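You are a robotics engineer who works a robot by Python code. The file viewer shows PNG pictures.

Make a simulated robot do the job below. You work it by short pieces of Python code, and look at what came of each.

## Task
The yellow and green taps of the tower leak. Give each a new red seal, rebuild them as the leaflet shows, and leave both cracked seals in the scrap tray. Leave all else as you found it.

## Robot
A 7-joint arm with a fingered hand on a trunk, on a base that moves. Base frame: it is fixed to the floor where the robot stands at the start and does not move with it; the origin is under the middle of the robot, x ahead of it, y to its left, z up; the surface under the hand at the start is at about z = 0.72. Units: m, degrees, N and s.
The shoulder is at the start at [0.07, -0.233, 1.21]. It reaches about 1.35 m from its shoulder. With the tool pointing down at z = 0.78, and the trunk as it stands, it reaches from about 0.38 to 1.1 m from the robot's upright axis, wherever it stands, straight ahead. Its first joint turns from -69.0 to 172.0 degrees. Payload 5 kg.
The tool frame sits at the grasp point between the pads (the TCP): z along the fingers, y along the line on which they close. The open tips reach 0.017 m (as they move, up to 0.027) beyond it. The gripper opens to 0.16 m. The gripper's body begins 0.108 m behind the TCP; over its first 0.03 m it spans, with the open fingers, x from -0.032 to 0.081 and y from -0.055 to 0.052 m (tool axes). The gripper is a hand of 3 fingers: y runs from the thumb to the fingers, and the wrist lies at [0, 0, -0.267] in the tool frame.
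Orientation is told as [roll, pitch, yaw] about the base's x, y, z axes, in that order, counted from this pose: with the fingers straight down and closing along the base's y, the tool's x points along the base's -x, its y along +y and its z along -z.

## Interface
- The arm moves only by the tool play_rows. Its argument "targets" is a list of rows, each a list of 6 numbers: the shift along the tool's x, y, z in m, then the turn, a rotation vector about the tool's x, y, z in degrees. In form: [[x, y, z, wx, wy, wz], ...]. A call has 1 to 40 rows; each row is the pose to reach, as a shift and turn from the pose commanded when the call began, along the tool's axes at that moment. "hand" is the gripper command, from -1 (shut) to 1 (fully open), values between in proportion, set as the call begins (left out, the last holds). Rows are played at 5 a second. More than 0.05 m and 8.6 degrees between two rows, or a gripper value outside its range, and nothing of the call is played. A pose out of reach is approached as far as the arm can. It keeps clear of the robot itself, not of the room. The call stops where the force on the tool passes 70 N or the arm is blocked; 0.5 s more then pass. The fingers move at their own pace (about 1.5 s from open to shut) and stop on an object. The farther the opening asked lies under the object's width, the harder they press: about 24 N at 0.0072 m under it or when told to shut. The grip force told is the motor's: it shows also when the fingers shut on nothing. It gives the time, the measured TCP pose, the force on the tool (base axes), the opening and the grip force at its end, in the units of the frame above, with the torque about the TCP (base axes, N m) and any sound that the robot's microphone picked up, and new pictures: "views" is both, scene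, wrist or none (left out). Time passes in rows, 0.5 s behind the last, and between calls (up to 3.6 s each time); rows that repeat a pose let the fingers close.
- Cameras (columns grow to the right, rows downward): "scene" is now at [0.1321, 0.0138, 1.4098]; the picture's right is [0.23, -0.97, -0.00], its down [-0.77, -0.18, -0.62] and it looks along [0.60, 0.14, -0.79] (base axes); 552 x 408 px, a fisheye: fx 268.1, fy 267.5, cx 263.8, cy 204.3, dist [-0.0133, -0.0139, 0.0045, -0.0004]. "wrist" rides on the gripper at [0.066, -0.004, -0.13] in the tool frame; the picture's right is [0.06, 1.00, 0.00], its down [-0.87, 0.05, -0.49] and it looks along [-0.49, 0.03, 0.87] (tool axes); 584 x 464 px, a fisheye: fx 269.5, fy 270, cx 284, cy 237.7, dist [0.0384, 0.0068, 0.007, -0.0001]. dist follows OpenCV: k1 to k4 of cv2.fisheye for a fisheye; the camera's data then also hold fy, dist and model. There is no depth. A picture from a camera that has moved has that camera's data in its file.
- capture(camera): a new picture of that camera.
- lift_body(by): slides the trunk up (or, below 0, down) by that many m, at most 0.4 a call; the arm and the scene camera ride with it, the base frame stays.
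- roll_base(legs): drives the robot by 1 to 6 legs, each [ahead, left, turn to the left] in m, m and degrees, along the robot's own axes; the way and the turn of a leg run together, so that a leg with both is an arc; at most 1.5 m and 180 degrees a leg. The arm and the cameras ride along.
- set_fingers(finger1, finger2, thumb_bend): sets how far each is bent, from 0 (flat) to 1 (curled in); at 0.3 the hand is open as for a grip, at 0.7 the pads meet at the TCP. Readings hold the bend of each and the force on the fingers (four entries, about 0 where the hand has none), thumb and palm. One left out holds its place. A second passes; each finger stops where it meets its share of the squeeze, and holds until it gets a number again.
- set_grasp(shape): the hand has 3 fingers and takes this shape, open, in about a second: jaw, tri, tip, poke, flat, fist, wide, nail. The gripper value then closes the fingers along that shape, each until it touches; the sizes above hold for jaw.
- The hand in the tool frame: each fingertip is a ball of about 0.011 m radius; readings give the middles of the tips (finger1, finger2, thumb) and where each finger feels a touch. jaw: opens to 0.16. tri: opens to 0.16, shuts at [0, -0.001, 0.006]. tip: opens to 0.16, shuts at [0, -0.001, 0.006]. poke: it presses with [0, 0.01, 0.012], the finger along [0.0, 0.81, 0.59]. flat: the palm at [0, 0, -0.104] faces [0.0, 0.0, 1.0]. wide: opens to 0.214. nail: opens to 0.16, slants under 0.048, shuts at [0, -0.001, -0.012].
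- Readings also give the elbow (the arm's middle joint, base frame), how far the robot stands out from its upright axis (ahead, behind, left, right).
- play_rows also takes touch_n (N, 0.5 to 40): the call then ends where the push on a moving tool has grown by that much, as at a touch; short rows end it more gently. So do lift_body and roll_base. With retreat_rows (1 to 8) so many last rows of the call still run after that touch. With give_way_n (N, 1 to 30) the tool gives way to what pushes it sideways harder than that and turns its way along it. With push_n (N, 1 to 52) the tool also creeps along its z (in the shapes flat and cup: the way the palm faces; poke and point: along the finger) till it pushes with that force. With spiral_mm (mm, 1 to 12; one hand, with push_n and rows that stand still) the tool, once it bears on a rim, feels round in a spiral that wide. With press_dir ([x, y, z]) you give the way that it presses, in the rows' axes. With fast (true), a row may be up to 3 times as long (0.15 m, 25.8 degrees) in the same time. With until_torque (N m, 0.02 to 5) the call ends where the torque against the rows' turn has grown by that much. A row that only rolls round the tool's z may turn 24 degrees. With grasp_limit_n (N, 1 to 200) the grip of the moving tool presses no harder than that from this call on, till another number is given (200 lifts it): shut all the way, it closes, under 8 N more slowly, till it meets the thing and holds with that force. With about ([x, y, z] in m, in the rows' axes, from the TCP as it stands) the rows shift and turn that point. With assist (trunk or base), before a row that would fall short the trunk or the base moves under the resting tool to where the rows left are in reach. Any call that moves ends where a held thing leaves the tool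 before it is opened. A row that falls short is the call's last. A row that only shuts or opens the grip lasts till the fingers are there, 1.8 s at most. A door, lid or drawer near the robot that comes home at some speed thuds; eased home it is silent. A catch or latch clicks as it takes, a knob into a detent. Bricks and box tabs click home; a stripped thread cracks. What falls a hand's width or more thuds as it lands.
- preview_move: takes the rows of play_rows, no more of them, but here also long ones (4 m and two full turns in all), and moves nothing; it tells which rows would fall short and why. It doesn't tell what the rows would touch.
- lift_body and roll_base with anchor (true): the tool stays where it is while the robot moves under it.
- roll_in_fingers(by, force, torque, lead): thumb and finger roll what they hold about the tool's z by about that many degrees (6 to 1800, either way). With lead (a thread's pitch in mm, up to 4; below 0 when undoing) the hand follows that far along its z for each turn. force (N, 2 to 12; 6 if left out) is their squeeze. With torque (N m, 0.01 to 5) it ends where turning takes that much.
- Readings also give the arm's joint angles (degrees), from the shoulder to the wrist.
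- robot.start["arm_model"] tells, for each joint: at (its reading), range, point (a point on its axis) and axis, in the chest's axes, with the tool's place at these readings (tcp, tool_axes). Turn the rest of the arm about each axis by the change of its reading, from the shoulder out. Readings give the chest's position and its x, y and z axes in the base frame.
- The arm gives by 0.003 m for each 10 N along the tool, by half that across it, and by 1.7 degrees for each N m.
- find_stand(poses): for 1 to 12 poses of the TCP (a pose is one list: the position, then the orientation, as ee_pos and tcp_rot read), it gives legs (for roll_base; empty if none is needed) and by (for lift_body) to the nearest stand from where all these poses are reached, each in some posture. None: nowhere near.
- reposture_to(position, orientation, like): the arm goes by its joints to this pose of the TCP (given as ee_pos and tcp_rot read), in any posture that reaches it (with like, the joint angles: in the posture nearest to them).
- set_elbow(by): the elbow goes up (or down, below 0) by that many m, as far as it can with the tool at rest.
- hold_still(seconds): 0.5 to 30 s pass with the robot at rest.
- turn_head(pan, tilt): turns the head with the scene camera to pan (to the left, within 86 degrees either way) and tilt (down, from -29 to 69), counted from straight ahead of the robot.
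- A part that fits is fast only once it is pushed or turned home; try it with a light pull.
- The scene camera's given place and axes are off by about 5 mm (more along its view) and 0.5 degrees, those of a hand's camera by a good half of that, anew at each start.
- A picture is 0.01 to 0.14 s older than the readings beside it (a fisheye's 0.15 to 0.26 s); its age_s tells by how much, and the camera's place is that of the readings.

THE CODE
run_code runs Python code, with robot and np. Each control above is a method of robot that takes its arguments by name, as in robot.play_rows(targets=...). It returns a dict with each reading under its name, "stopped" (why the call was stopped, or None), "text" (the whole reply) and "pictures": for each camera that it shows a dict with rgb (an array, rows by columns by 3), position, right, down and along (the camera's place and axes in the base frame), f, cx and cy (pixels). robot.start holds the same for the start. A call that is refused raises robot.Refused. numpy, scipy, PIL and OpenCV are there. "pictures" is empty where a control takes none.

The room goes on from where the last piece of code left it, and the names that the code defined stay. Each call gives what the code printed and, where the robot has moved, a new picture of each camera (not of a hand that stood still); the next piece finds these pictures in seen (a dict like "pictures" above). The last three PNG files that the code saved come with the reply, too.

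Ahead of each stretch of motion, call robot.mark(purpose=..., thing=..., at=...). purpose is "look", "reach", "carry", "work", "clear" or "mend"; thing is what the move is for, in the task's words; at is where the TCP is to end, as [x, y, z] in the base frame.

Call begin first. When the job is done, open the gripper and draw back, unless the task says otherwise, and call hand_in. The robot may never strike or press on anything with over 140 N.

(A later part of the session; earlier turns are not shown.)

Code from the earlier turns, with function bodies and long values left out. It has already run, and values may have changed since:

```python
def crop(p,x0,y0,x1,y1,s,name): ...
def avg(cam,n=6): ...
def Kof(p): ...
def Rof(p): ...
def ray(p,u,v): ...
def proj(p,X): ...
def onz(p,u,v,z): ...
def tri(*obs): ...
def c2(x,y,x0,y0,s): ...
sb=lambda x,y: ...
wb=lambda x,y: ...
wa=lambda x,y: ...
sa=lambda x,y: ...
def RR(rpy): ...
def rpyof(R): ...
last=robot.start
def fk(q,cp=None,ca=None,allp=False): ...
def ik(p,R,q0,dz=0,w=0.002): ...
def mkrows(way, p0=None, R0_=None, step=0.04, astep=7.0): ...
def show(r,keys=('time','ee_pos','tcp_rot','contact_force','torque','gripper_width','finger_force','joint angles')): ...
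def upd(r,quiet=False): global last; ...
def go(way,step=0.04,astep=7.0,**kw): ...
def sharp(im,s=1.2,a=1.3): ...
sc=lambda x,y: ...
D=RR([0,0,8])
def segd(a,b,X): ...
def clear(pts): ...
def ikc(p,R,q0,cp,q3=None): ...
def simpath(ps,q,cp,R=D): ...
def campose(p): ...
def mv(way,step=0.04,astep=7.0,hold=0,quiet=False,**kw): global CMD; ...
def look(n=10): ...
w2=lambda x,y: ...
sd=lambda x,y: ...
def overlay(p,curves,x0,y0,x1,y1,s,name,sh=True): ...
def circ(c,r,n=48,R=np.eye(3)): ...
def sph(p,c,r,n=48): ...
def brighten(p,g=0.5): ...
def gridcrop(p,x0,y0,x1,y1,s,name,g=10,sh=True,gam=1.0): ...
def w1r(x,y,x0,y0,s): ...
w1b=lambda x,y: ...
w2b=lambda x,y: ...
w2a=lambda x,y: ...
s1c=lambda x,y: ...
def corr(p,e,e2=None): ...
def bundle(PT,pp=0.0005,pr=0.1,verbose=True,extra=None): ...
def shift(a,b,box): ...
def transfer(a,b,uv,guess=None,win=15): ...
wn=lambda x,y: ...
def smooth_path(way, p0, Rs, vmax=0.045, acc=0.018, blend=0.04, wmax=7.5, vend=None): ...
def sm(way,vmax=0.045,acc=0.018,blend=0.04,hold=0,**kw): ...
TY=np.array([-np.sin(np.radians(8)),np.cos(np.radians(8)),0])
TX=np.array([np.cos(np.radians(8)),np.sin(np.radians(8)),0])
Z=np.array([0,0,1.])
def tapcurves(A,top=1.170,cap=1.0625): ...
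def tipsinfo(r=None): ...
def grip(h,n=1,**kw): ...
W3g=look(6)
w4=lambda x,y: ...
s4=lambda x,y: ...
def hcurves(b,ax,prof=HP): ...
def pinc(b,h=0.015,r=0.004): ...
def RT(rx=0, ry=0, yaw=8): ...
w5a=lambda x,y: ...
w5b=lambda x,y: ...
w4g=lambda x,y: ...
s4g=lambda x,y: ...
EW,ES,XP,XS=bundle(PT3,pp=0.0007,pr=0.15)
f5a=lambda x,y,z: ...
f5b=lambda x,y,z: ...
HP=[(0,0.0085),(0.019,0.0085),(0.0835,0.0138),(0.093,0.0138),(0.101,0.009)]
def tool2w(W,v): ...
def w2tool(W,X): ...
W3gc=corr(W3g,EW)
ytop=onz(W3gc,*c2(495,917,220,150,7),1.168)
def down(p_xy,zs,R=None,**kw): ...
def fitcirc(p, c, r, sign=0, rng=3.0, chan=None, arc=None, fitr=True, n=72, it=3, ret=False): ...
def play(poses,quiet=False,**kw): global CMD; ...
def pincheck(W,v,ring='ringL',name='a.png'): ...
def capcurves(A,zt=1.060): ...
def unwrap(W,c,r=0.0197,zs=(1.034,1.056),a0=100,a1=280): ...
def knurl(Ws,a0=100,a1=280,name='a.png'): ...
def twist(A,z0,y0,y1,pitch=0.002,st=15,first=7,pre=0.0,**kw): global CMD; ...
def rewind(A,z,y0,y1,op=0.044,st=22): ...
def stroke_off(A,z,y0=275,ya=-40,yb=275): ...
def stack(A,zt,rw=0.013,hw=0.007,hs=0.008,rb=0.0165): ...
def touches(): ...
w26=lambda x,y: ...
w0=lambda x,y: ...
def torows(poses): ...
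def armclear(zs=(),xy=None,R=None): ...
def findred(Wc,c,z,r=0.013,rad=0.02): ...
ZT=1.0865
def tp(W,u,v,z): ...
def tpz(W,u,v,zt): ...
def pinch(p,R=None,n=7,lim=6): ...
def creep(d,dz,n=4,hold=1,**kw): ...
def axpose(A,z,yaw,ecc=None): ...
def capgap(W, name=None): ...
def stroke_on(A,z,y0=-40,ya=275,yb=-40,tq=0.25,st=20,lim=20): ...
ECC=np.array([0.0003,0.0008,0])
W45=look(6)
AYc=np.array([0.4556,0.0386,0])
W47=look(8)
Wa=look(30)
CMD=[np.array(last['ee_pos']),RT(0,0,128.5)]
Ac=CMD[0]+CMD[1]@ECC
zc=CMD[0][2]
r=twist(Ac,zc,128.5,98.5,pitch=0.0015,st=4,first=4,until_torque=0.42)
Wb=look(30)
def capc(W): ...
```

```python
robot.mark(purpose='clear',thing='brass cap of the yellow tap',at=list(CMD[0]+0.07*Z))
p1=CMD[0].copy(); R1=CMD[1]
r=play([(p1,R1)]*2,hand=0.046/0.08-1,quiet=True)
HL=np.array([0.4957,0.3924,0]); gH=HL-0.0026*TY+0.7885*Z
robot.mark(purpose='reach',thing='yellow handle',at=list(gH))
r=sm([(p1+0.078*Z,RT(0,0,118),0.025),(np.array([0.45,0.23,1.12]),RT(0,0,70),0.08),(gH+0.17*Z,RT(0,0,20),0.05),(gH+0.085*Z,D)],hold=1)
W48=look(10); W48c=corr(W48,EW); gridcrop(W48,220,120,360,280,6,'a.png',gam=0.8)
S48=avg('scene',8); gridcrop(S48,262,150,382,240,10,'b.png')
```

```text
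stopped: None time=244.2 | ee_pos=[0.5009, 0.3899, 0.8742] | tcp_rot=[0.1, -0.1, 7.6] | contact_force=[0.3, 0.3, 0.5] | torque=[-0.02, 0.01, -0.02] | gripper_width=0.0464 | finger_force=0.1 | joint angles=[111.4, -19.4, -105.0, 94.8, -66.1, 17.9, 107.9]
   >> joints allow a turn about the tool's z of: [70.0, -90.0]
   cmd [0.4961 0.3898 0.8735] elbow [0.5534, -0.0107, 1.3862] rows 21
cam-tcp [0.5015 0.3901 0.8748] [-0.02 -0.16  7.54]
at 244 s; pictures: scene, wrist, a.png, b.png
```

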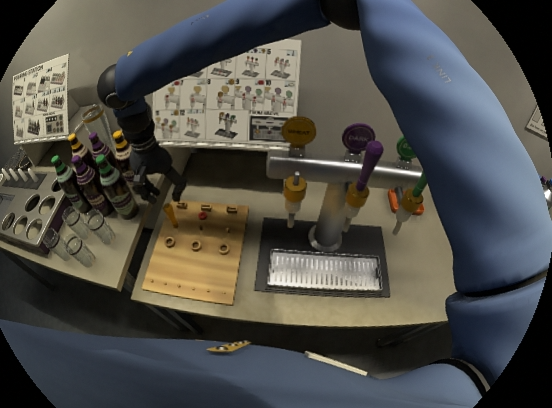

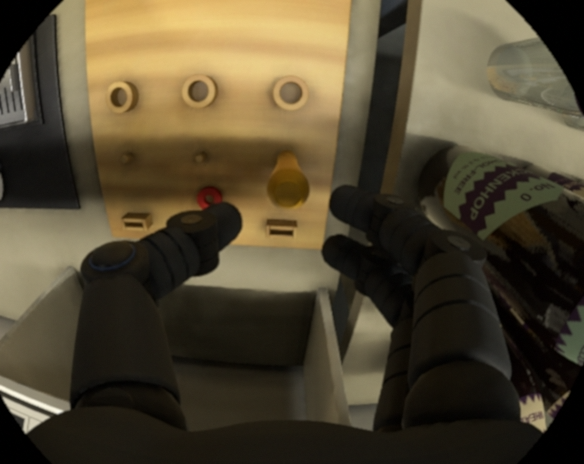

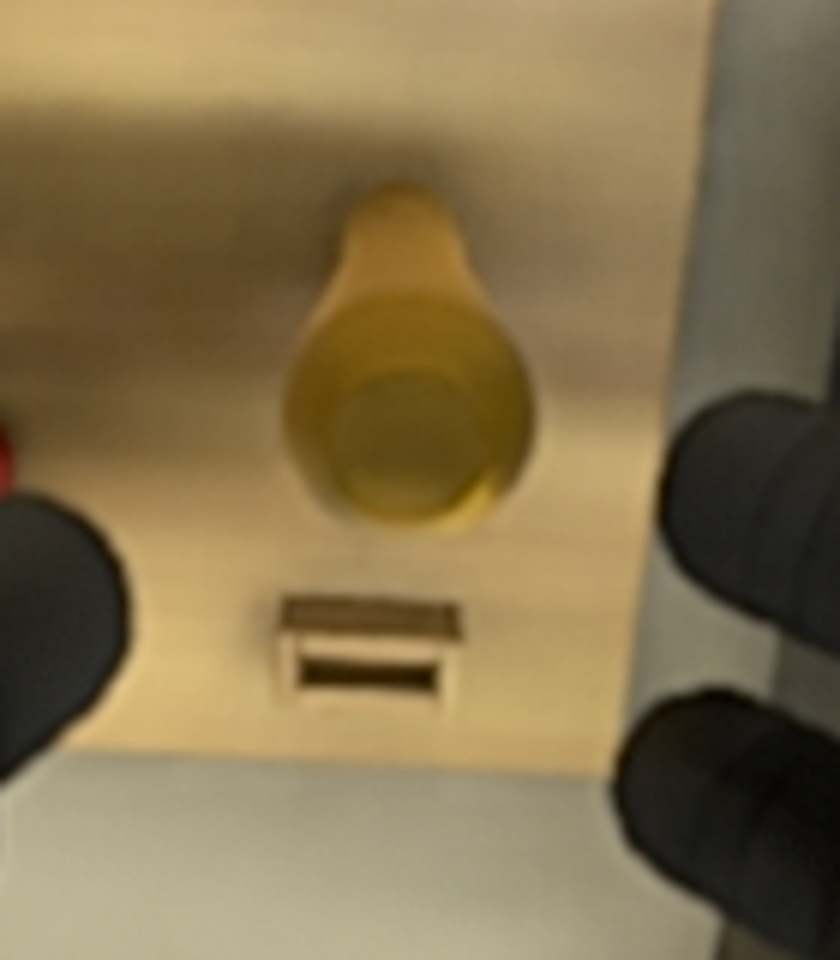

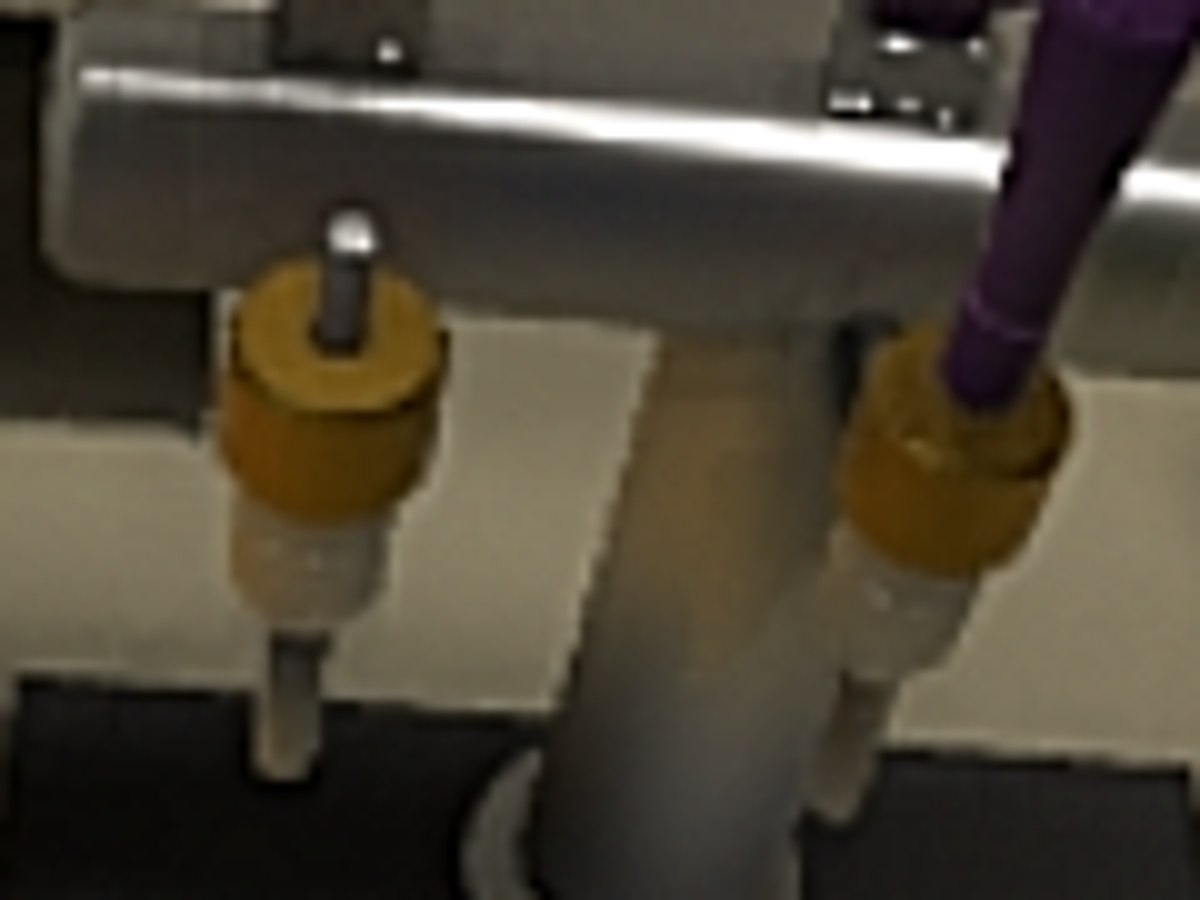

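```python
CMD=[np.array([0.5013,0.3900,0.8742]),RT(0.15,-0.1,7.5)]
top=onz(W48c,*c2(410,445,220,120,6),0.8333); bot=onz(W48c,*c2(402,182,220,120,6),0.7323)+0.0085*TX; print(top,bot,w2tool(W48,top),w2tool(W48,bot))
mid=(top+bot)/2; d=mid-W48['tcp']; g=CMD[0]+[d[0],d[1],0]-0.0026*TY; g[2]=0.7885; print(g)
r=sm([(np.array([g[0],g[1],0.85]),D,0.012),(g,D)],vmax=0.025,acc=0.012,hold=1)
W49=look(8); W49c=corr(W49,EW); top=onz(W49c,*c2(0,0,289,280,1),0.8333)
overlay(W49c,hcurves(np.array([mid[0],mid[1],0.7323]),Z,HP),220,150,360,310,6,'a.png')
```

```text
[0.4977 0.3921 0.8333] [0.4966 0.3913 0.7323] [0.0036 0.0024 0.0415] [0.005  0.0019 0.1425]
[0.4973 0.389  0.7885]
stopped: None time=245.7 | ee_pos=[0.4972, 0.3891, 0.7887] | tcp_rot=[0.0, 0.0, 7.9] | contact_force=[-1.0, 0.5, 0.0] | torque=[0.0, 0.03, 0.01] | gripper_width=0.0464 | finger_force=0.1 | joint angles=[105.3, -21.3, -110.5, 93.7, -63.1, 12.4, 107.3]
   >> joints allow a turn about the tool's z of: [70.0, -280.0]
   cmd [0.4973 0.389  0.7885] elbow [0.5658, 0.0046, 1.329] rows 7
cam-tcp [0.4961 0.3878 0.7878] [-0.02  0.1   7.93]
at 246 s; pictures: scene, wrist, a.png
```

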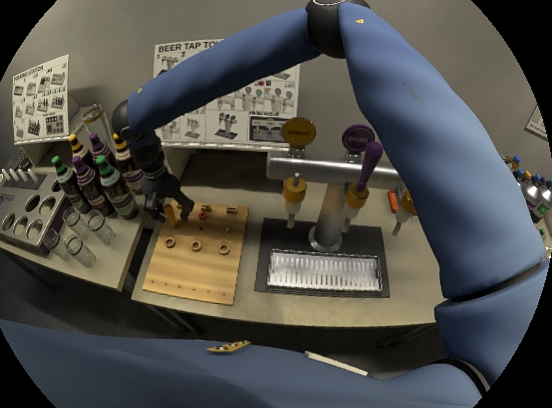

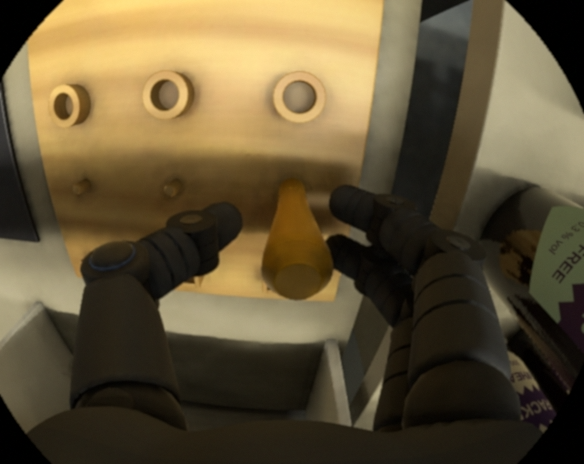

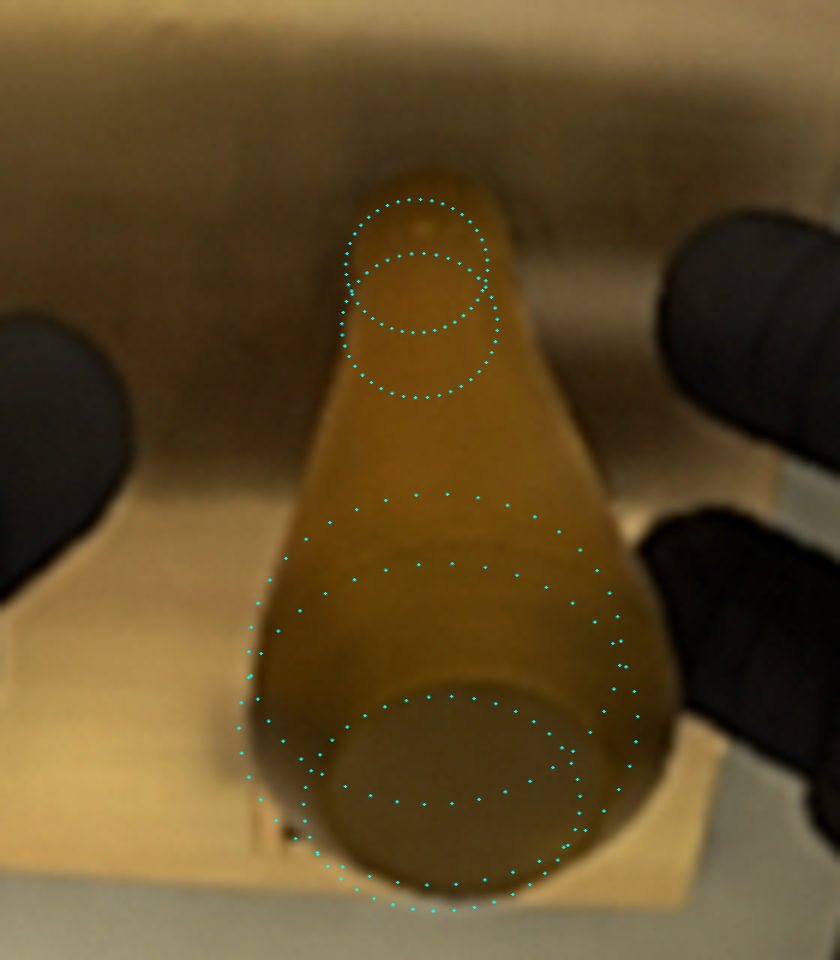

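```python
g=CMD[0]+0.0018*TY
r=play([((CMD[0]+g)/2,D)]+[(g,D)]*7,hand=-1,grasp_limit_n=24,quiet=True); tipsinfo(); touches(); print(r['finger_force'],r['contact_force'])
Wg=look(6); gridcrop(Wg,220,150,360,310,5,'b.png',gam=0.8)
robot.mark(purpose='carry',thing='yellow handle',at=[0.4563,0.036,1.123])
if 0.009<r['gripper_width']<0.018:
    hov=np.array([0.4563,0.0365,1.182])
    r=play([(g+Z*d,D) for d in (0.003,0.008,0.015,0.024)]+smooth_path([(g+0.14*Z,D,0.05),(np.array([0.46,0.23,1.18]),D,0.08),(hov,D)],g+0.024*Z,D)+[(hov,D)]); tipsinfo()
    W50=look(20); S50=avg('scene',10); gridcrop(W50,230,130,350,310,6,'a.png',gam=0.8); gridcrop(S50,265,90,335,200,9,'c.png',gam=0.8)
```

```text
tips [[0.0146, 0.0179, 0.0061], [-0.0148, 0.0086, 0.0053], [0.0003, -0.0169, 0.0037]] forces [9.1, 5.2, 0.0, 0.0, 13.2, 0.1] bend [0.66, 0.71, 0.66] | centre(tool,mm) [3.4 2.2] R 19.3
touch centre [3.9 3.3] r 11.1 z [5.3 4.8 3.2]
16.2 [0.3, -0.1, 0.6]
cam-tcp [0.4962 0.3911 0.7867] [-0.04 -0.07  8.05]
stopped: None time=254.0 | ee_pos=[0.4553, 0.0374, 1.181] | tcp_rot=[0.1, 0.0, 7.9] | contact_force=[0.7, 0.3, -0.3] | torque=[-0.02, -0.01, 0.02] | gripper_width=0.0115 | finger_force=16.8 | joint angles=[139.0, 21.0, -95.6, 128.5, -68.0, 42.7, 105.6]
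   >> touch: [[0.0098, 0.0117, 0.0054], [-0.0071, 0.0065, 0.0048], [0.0017, -0.0074, 0.0034]]
   >> joints allow a turn about the tool's z of: [60.0, -280.0]
   cmd [0.4563 0.0365 1.182 ] elbow [0.428, -0.4009, 1.6089] rows 22
tips [[0.0146, 0.0179, 0.0061], [-0.0152, 0.0079, 0.0049], [0.0003, -0.0161, 0.0039]] forces [13.7, 7.1, 0.0, 0.1, 14.0, 0.0] bend [0.66, 0.71, 0.67] | centre(tool,mm) [3.1 2.7] R 19.0
cam-tcp [0.4565 0.0373 1.1789] [0.03 0.04 8.01]
at 254 s; pictures: scene, wrist, b.png, a.png, c.png
```

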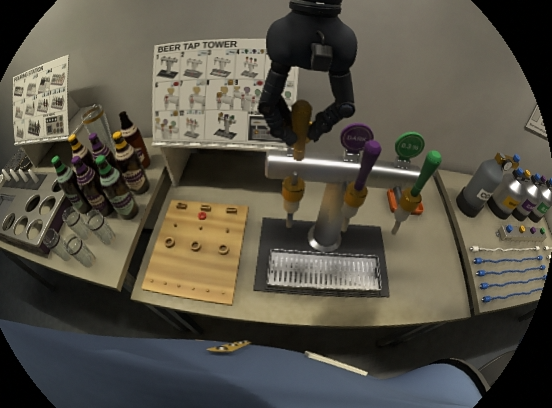

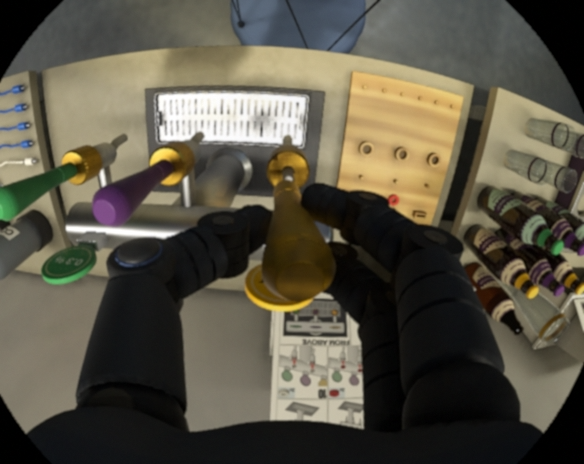

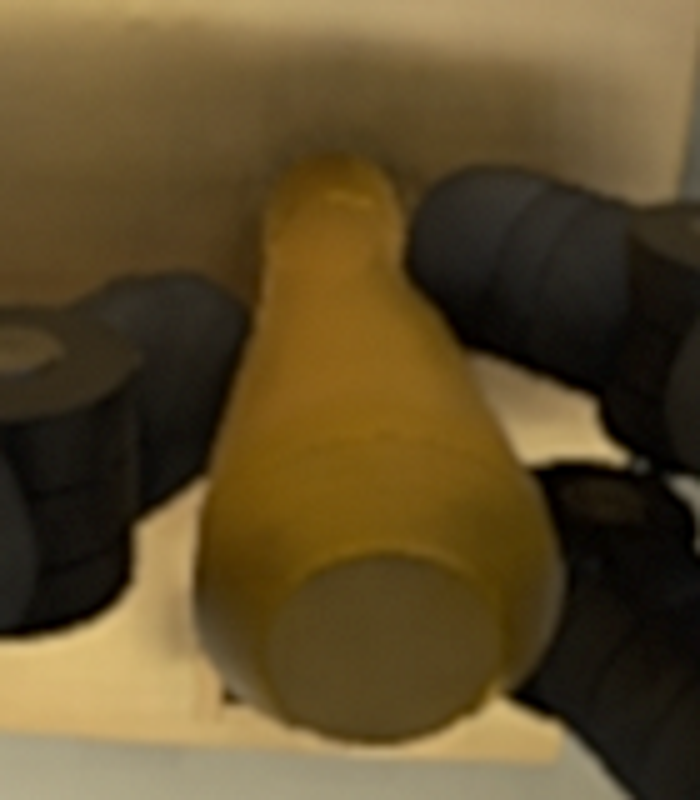

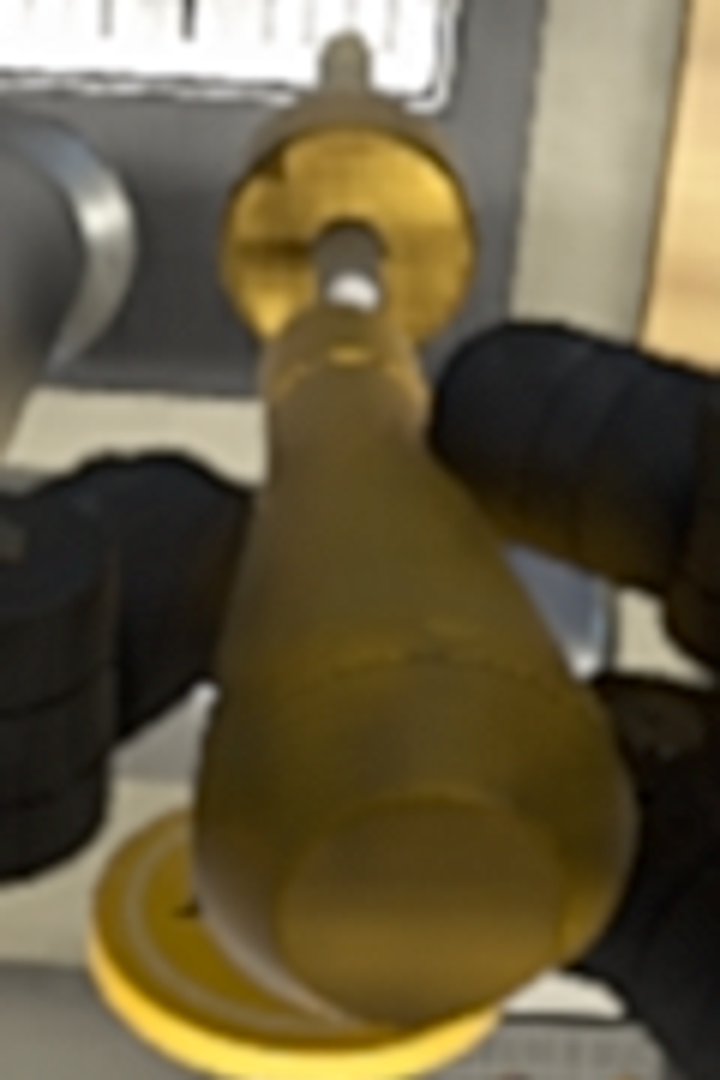

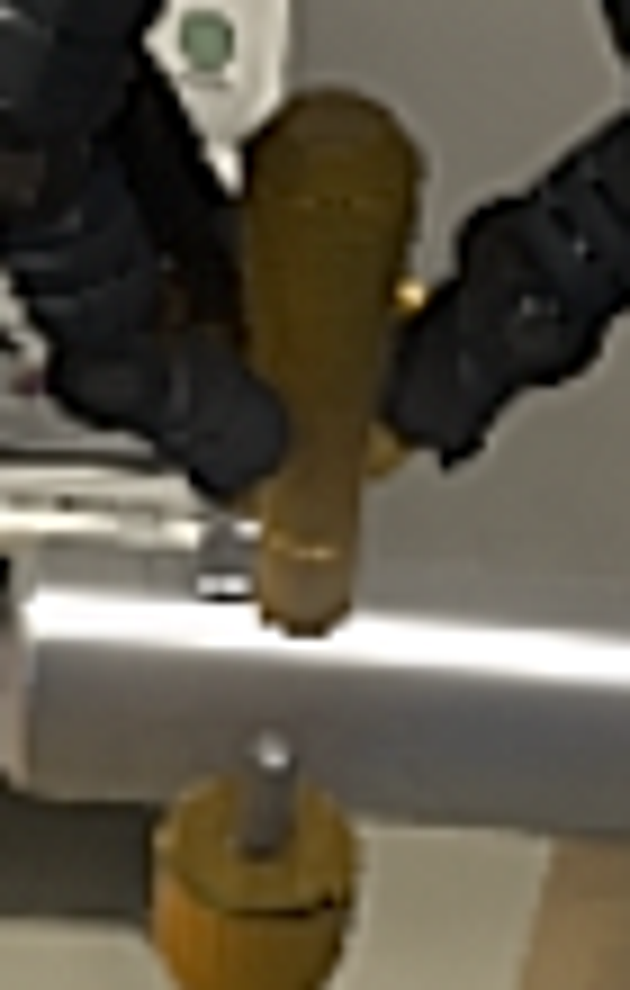

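```python
W50c=corr(W50,EW)
topT=tpz(W50,*c2(418,912,230,130,6),-0.0485); botT=tpz(W50,*c2(340,305,230,130,6),0.0535)+[-0.0085,0,0]; tipT=tp(W50,*c2(352,299,230,130,6),ZT)
cap0=fitcirc(W50c,onz(W50c,*c2(349,250,230,130,6),1.060),0.0185,sign=-1,chan=[1,0.5,-1],rng=2,arc=[(70,300)],fitr=False)[0]
print(topT,botT,tipT,w2tool(W50,cap0)); tipoff=tool2w(W50,tipT)-cap0; print('tip from cap centre',tipoff)
need=tool2w(W50,tipT)-tool2w(W50,botT); print(need)
def about(v,Rn,d):  # pose that keeps tool point v (shifted by d) and has orientation Rn
    return (CMD[0]+CMD[1]@v+np.array(d)-Rn@v,Rn)
Rn=RT(2.8,0); pe,_=about(botT,Rn,[0.8*need[0],0.8*need[1],-0.030])
r=sm([(pe,Rn)],vmax=0.009,acc=0.005,hold=1,quiet=True)
W51=look(16); W51c=corr(W51,EW); S51=avg('scene',10)
cap1=fitcirc(W51c,cap0,0.0185,sign=-1,chan=[1,0.5,-1],rng=3,arc=[(80,290)],fitr=False); print(cap1)
b=tool2w(W51,botT); t=tool2w(W51,topT); print('need',cap1[0]+tipoff-b,'tilt',np.degrees((t-b)@TX/0.102),np.degrees((t-b)@TY/0.102))
overlay(W51c,hcurves(b,t-b,HP)+[np.r_[circ(cap1[0],0.0185),circ(cap1[0]+tipoff,0.0035,16)]],230,130,350,310,6,'a.png'); overlay(corr(S51,ES),hcurves(b,t-b,HP)+[np.r_[circ(cap1[0],0.0185),circ(cap1[0]+tipoff,0.0035,16)]],270,110,330,210,10,'c.png')
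```

```text
[ 0.0024  0.0056 -0.0485] [0.0005 0.0011 0.0535] [-0.002   0.0038  0.0924] [-0.0019  0.0036  0.1189]
tip from cap centre [0.0001 0.0002 0.0265]
[ 0.0021  0.0031 -0.0388]
cam-tcp [0.4562 0.0368 1.1509] [2.5  0.06 8.05]
(array([0.4563, 0.0404, 1.06  ]), 0.0185, np.float64(0.684860584288885))
need [ 0.0014  0.0005 -0.011 ] tilt -0.9958984463750016 0.035497382011907296
at 255 s; pictures: scene, wrist, a.png, c.png
```

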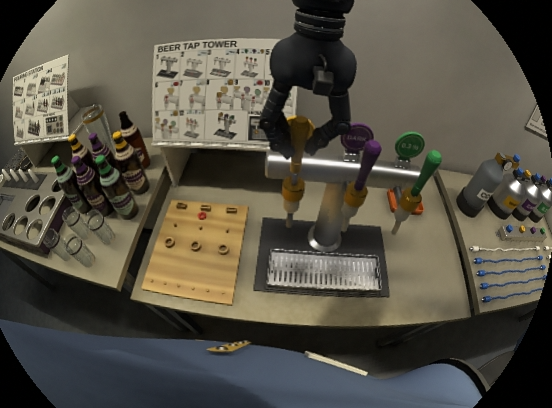

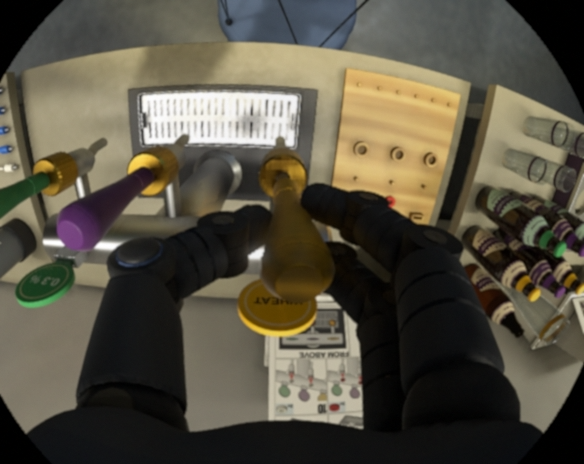

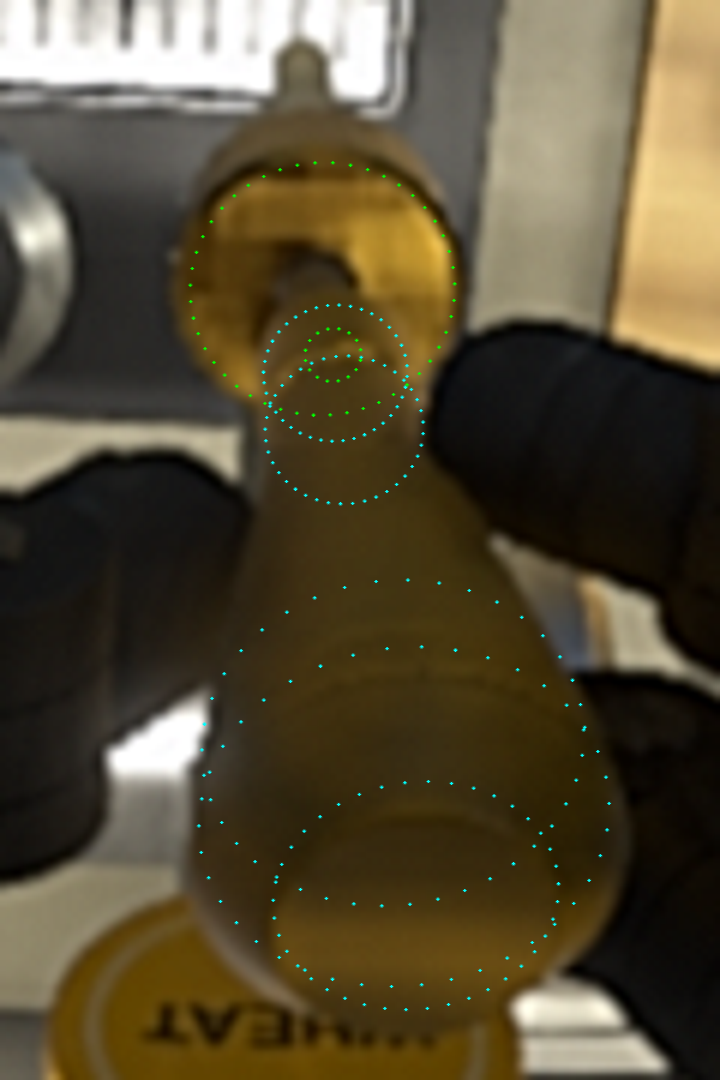

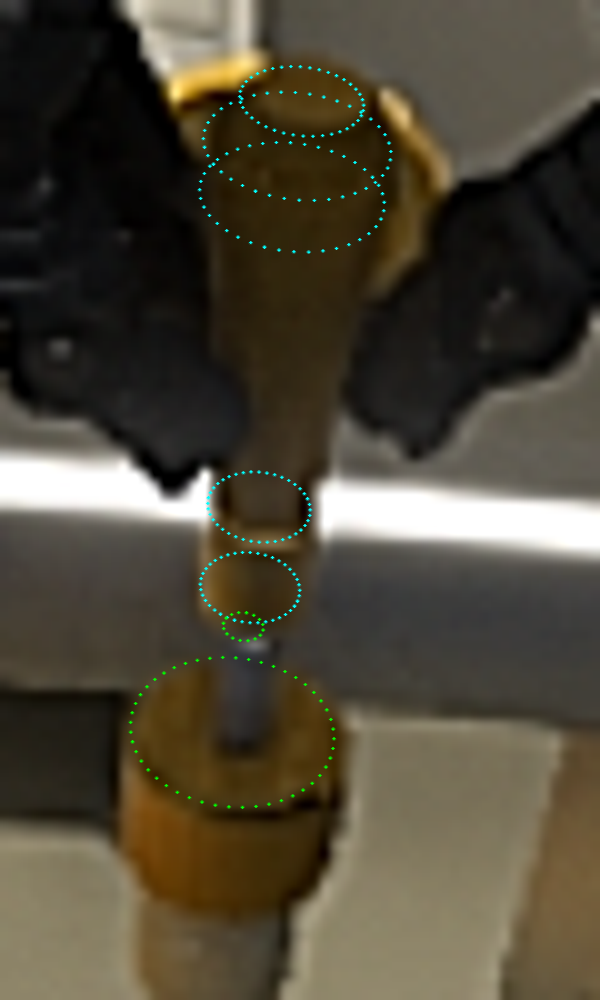

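```python
c=CMD[0]+0.0004*TX; z0=CMD[0][2]
r=down(c,z0-np.array([3,6,8,10,12,15,18,21,24,27,30,33,36])/1000,touch_n=4); tipsinfo()
W52=look(8); S52=avg('scene',8); gridcrop(W52,230,130,350,310,5,'a.png',gam=0.8); gridcrop(S52,270,110,385,220,9,'c.png',gam=0.8); print(z0-CMD[0][2])
```

```text
stopped: stopped in row 6: the force on the tool changed by as much as was asked; the commanded pose now lies on the row's line, as far along as the tool got time=257.2 | ee_pos=[0.4578, 0.0367, 1.1413] | tcp_rot=[2.6, 0.1, 8.0] | contact_force=[-0.4, 0.3, -1.1] | torque=[-0.03, -0.03, -0.02] | gripper_width=0.0099 | finger_force=20.1 | joint angles=[135.5, 22.1, -96.5, 131.1, -65.3, 37.7, 107.9]
   >> touch: [[0.0104, 0.0118, 0.0062], [-0.007, 0.0072, 0.0049], [0.0016, -0.0087, 0.0032]]
   >> joints allow a turn about the tool's z of: [60.0, -280.0]
   >> stopped in row 6: the force on the tool changed by as much as was asked; the commanded pose now lies on the row's line, as far along as the tool got
   cmd [0.4588 0.0365 1.1413] elbow [0.4457, -0.4118, 1.5859] rows 13
tips [[0.0146, 0.0179, 0.0061], [-0.015, 0.0077, 0.006], [0.0004, -0.0163, 0.0045]] forces [15.9, 7.7, 0.0, 0.0, 17.2, 0.0] bend [0.67, 0.71, 0.67] | centre(tool,mm) [3.3 2.5] R 19.1
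cam-tcp [0.4573 0.0376 1.1396] [ 2.39 -0.    7.96]
0.010584149187215619
at 257 s; pictures: scene, wrist, a.png, c.png
```

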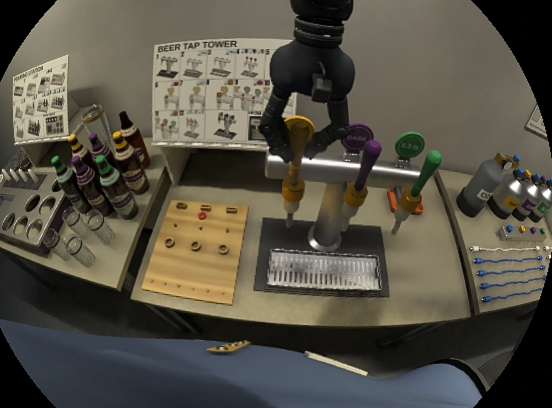

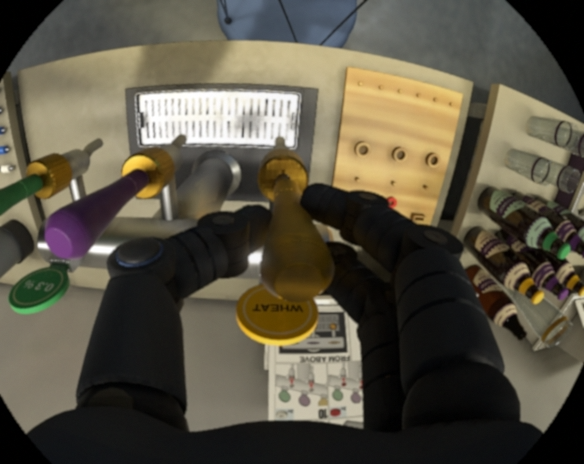

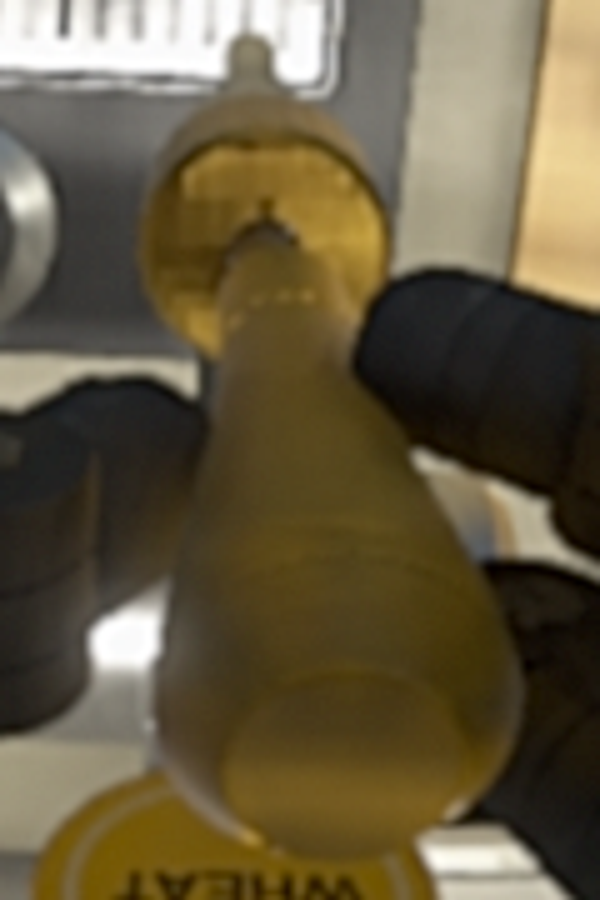

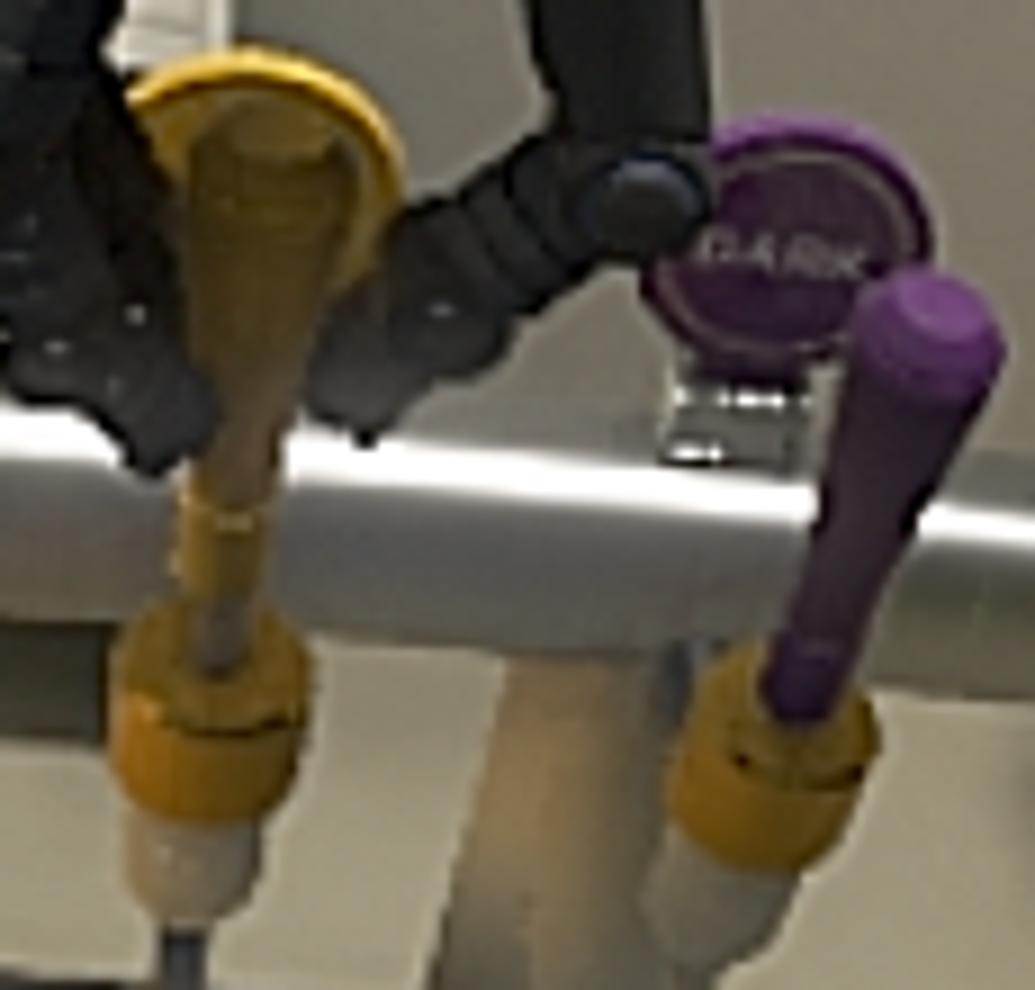

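```python
W52=look(40); W52c=corr(W52,EW)
def capfit(Wc,guess,z=1.058):
    return fitcirc(Wc,np.array([guess[0],guess[1],z]),0.0198,rng=1.8,arc=[(75,125),(250,305)],fitr=False)
gridcrop(W52,255,140,320,215,14,'a.png',gam=0.7); gridcrop(W3g,255,145,320,220,14,'b.png',gam=0.7)
S52=avg('scene',16); gridcrop(S52,278,150,312,210,18,'c.png',gam=0.8)
```

```text
cam-tcp [0.4573 0.0376 1.1396] [ 2.39 -0.    7.96]
at 257 s; pictures: a.png, b.png, c.png
```

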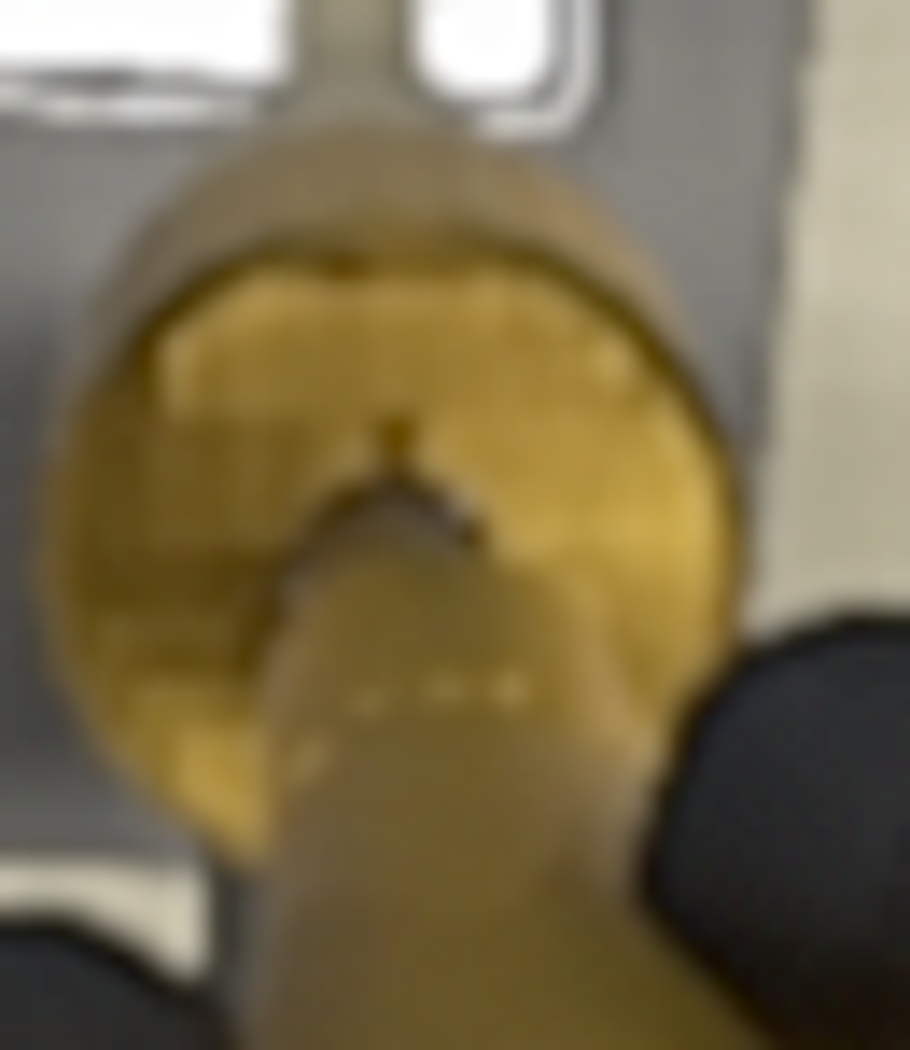

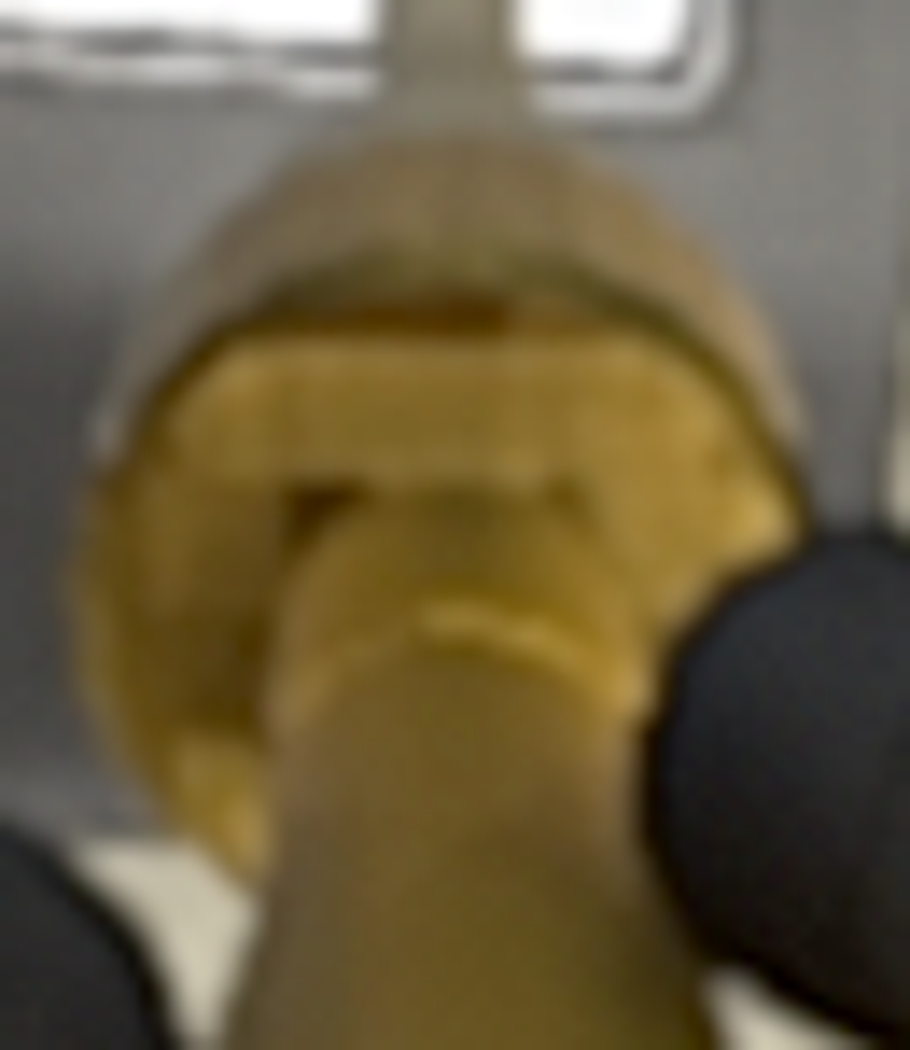

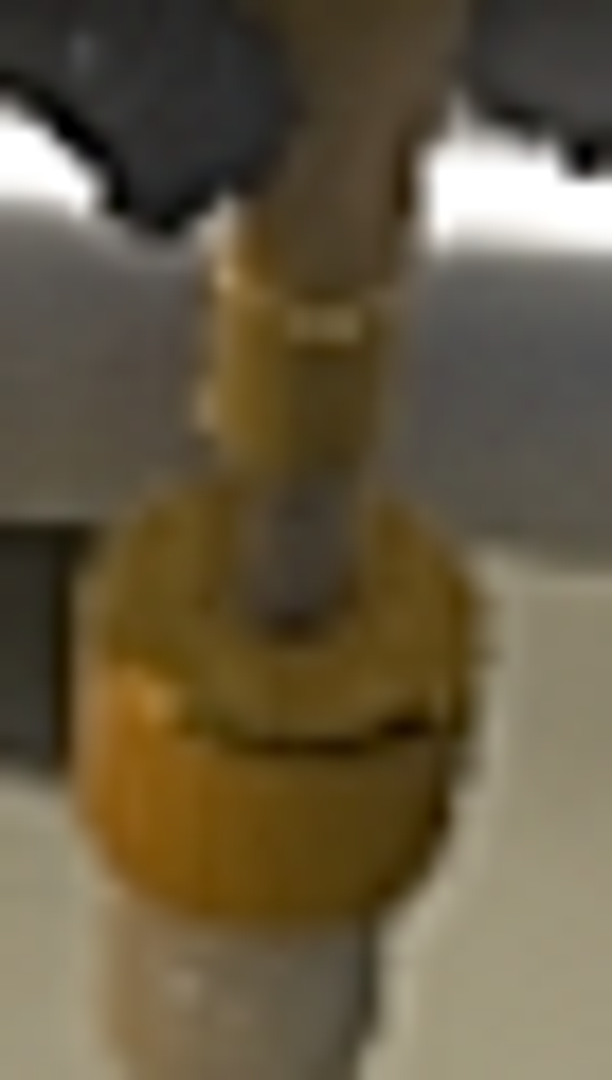

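```python
def zfor(Wc,u,v,A,r):  # height at which this pixel is r in front of the axis A
    zs=np.linspace(1.05,1.12,141); d=[(onz(Wc,u,v,z)-A)@TX+r for z in zs]; return np.interp(0,d[::-1],zs[::-1])
cA=fitcirc(W3gc,onz(W3gc,*c2(450,610,255,145,14),1.058),0.0198,rng=1.5,arc=[(110,160),(215,300)],fitr=False); print(cA)
zr=zfor(W3gc,*c2(460,620,255,145,14),cA[0],0.0084); zb=zfor(W3gc,*c2(455,485,255,145,14),cA[0],0.0087); print(zr,zb)
cB=fitcirc(W52c,onz(W52c,*c2(396,575,255,140,14),1.058),0.0198,rng=1.5,arc=[(85,160),(215,300)],fitr=False); print(cB, onz(W52c,*c2(396,575,255,140,14),1.058))
for rise in (0.017,0.019,0.021):
    e1=onz(W52c,*c2(450,690,255,140,14),zr+rise)+0.0084*TX-cB[0]; e2=onz(W52c,*c2(425,535,255,140,14),zb+rise)+0.0087*TX-cB[0]
    print(rise,'ring',e1@TX,e1@TY,'bottom',e2@TX,e2@TY)
hole=onz(W52c,*c2(390,480,255,140,14),1.060)+0.0057*TX-cB[0]; print('hole',hole@TX,hole@TY)
topW=onz(W52c,*c2(345,765,230,130,5),1.168+0.019)-cB[0]; print('top',topW@TX,topW@TY)
overlay(W52c,[circ(cB[0],0.0198),circ(cB[0]+0.002*Z,0.0057,24),circ(cB[0]-0.028*Z,0.0198)],255,140,320,215,14,'a.png')
```

```text
(array([0.456 , 0.0384, 1.058 ]), 0.0198, np.float64(0.16355992147307782))
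1.085204967812153 1.0651153706190706
(array([0.4579, 0.0397, 1.058 ]), 0.0198, np.float64(0.2251006832578587)) [0.4569 0.0401 1.058 ]
0.017 ring -0.0009566321056640232 0.0008462055641798682 bottom -0.001974311286596837 0.0005187838271908527
0.019 ring -0.0016473110969402144 0.00069643236613498 bottom -0.002575461405449641 0.00038887695305428905
0.021 ring -0.0023379900882164063 0.0005466591680900848 bottom -0.0031766115243024454 0.0002589700789177253
hole -0.0014696975185687748 -0.0002288955757761266
top -0.001873839915725296 0.0015854939214513376
at 257 s; pictures: a.png
```

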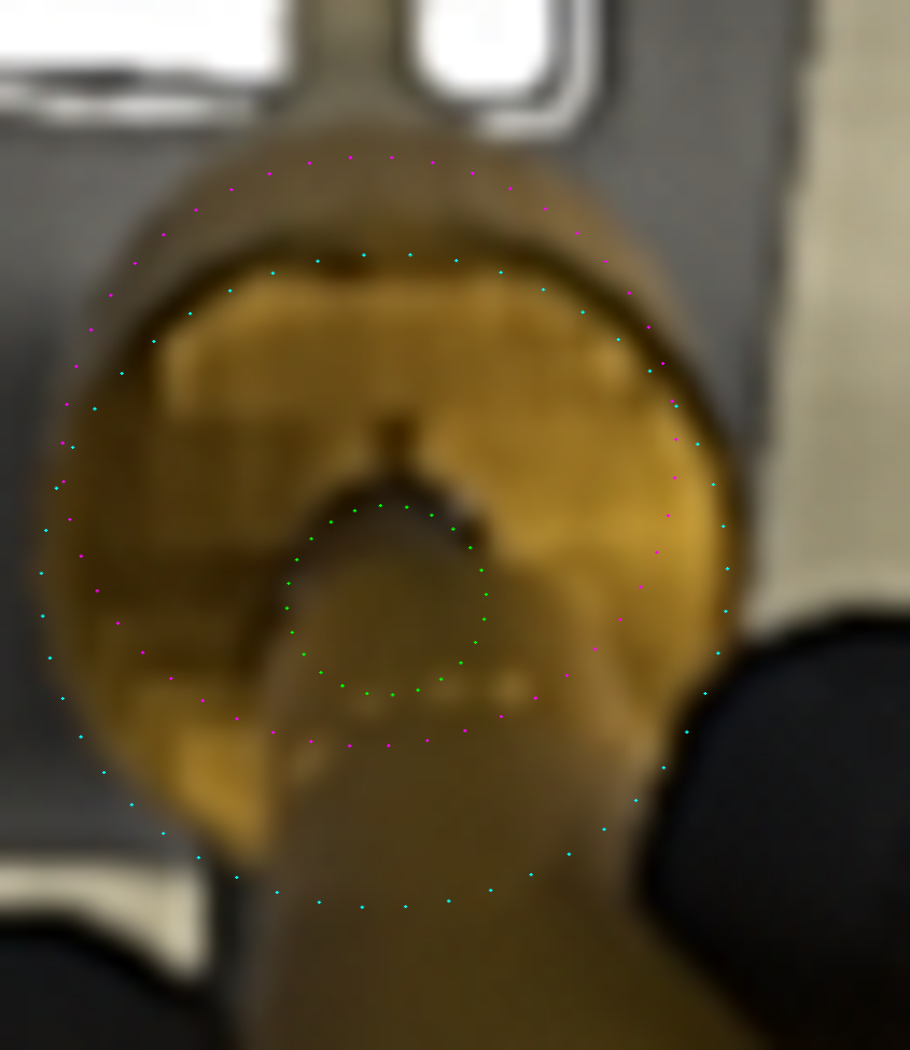

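```python
def capsil(Wc,front,left,right=None):
    f=onz(Wc,*front,1.030)+0.0198*TX; l=onz(Wc,*left,1.058)+0.0198*TY
    y=l@TY if right is None else (l@TY+(onz(Wc,*right,1.058)-0.0198*TY)@TY)/2
    return f@TX*TX+y*TY
A3=capsil(W3gc,c2(450,130,255,145,14),c2(70,600,255,145,14)); B3=capsil(W52c,c2(375,125,255,140,14),c2(40,570,255,140,14),c2(752,560,255,140,14)); print(A3,B3)
zr=zfor(W3gc,*c2(460,620,255,145,14),A3,0.0084); zb=zfor(W3gc,*c2(455,485,255,145,14),A3,0.0087); print(zr,zb)
for zbot in (1.0845,1.0865):
    rise=zbot-zb
    e1=onz(W52c,*c2(450,690,255,140,14),zr+rise)+0.0084*TX-B3; e2=onz(W52c,*c2(425,535,255,140,14),zb+rise)+0.0087*TX-B3
    print(round(rise,4),'ring',e1@TX,e1@TY,'bottom',e2@TX,e2@TY)
    topW=onz(W52c,*c2(345,765,230,130,5),1.168+rise)-B3; print('top',topW@TX,topW@TY)
print('top mounted',(ytop-A3)@TX,(ytop-A3)@TY)
print('tip in W50 rel cap', (tool2w(W50,tipT)-capsil(W50c,c2(350,98,230,130,6),c2(221,250,230,130,6),c2(478,250,230,130,6)))@np.array([TX,TY]).T)
S52c=corr(S52,ES); print(proj(S52c,B3+1.06*Z),proj(S52c,B3+1.0865*Z),proj(S52c,B3+1.105*Z),c2(285,640,278,150,18),c2(295,410,278,150,18),c2(312,270,278,150,18))
```

```text
[0.4561 0.0379 0.    ] [0.4559 0.04   0.    ]
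1.0850063778646188 1.0648913656350076
0.0196 ring 0.0002124167511268639 6.829623790780724e-05 bottom -0.0006897390240983303 -0.00023353534359009972
top -0.00036404285553515625 0.0008882353834410837
0.0216 ring -0.00047826224014932715 -8.147696013708097e-05 bottom -0.0012908891429511326 -0.0003634422177266497
top -0.001979250107913358 0.0005601919885995356
top mounted -0.00032702794815344017 0.0010787772309911081
tip in W50 rel cap [-0.0012 -0.0001]
[292.8995 182.7711] [294.0825 172.4475] [294.948  164.7361] (293.3611111111111, 185.08333333333334) (293.9166666666667, 172.30555555555554) (294.8611111111111, 164.52777777777777)
at 257 s; pictures: none, as the robot has not moved
```

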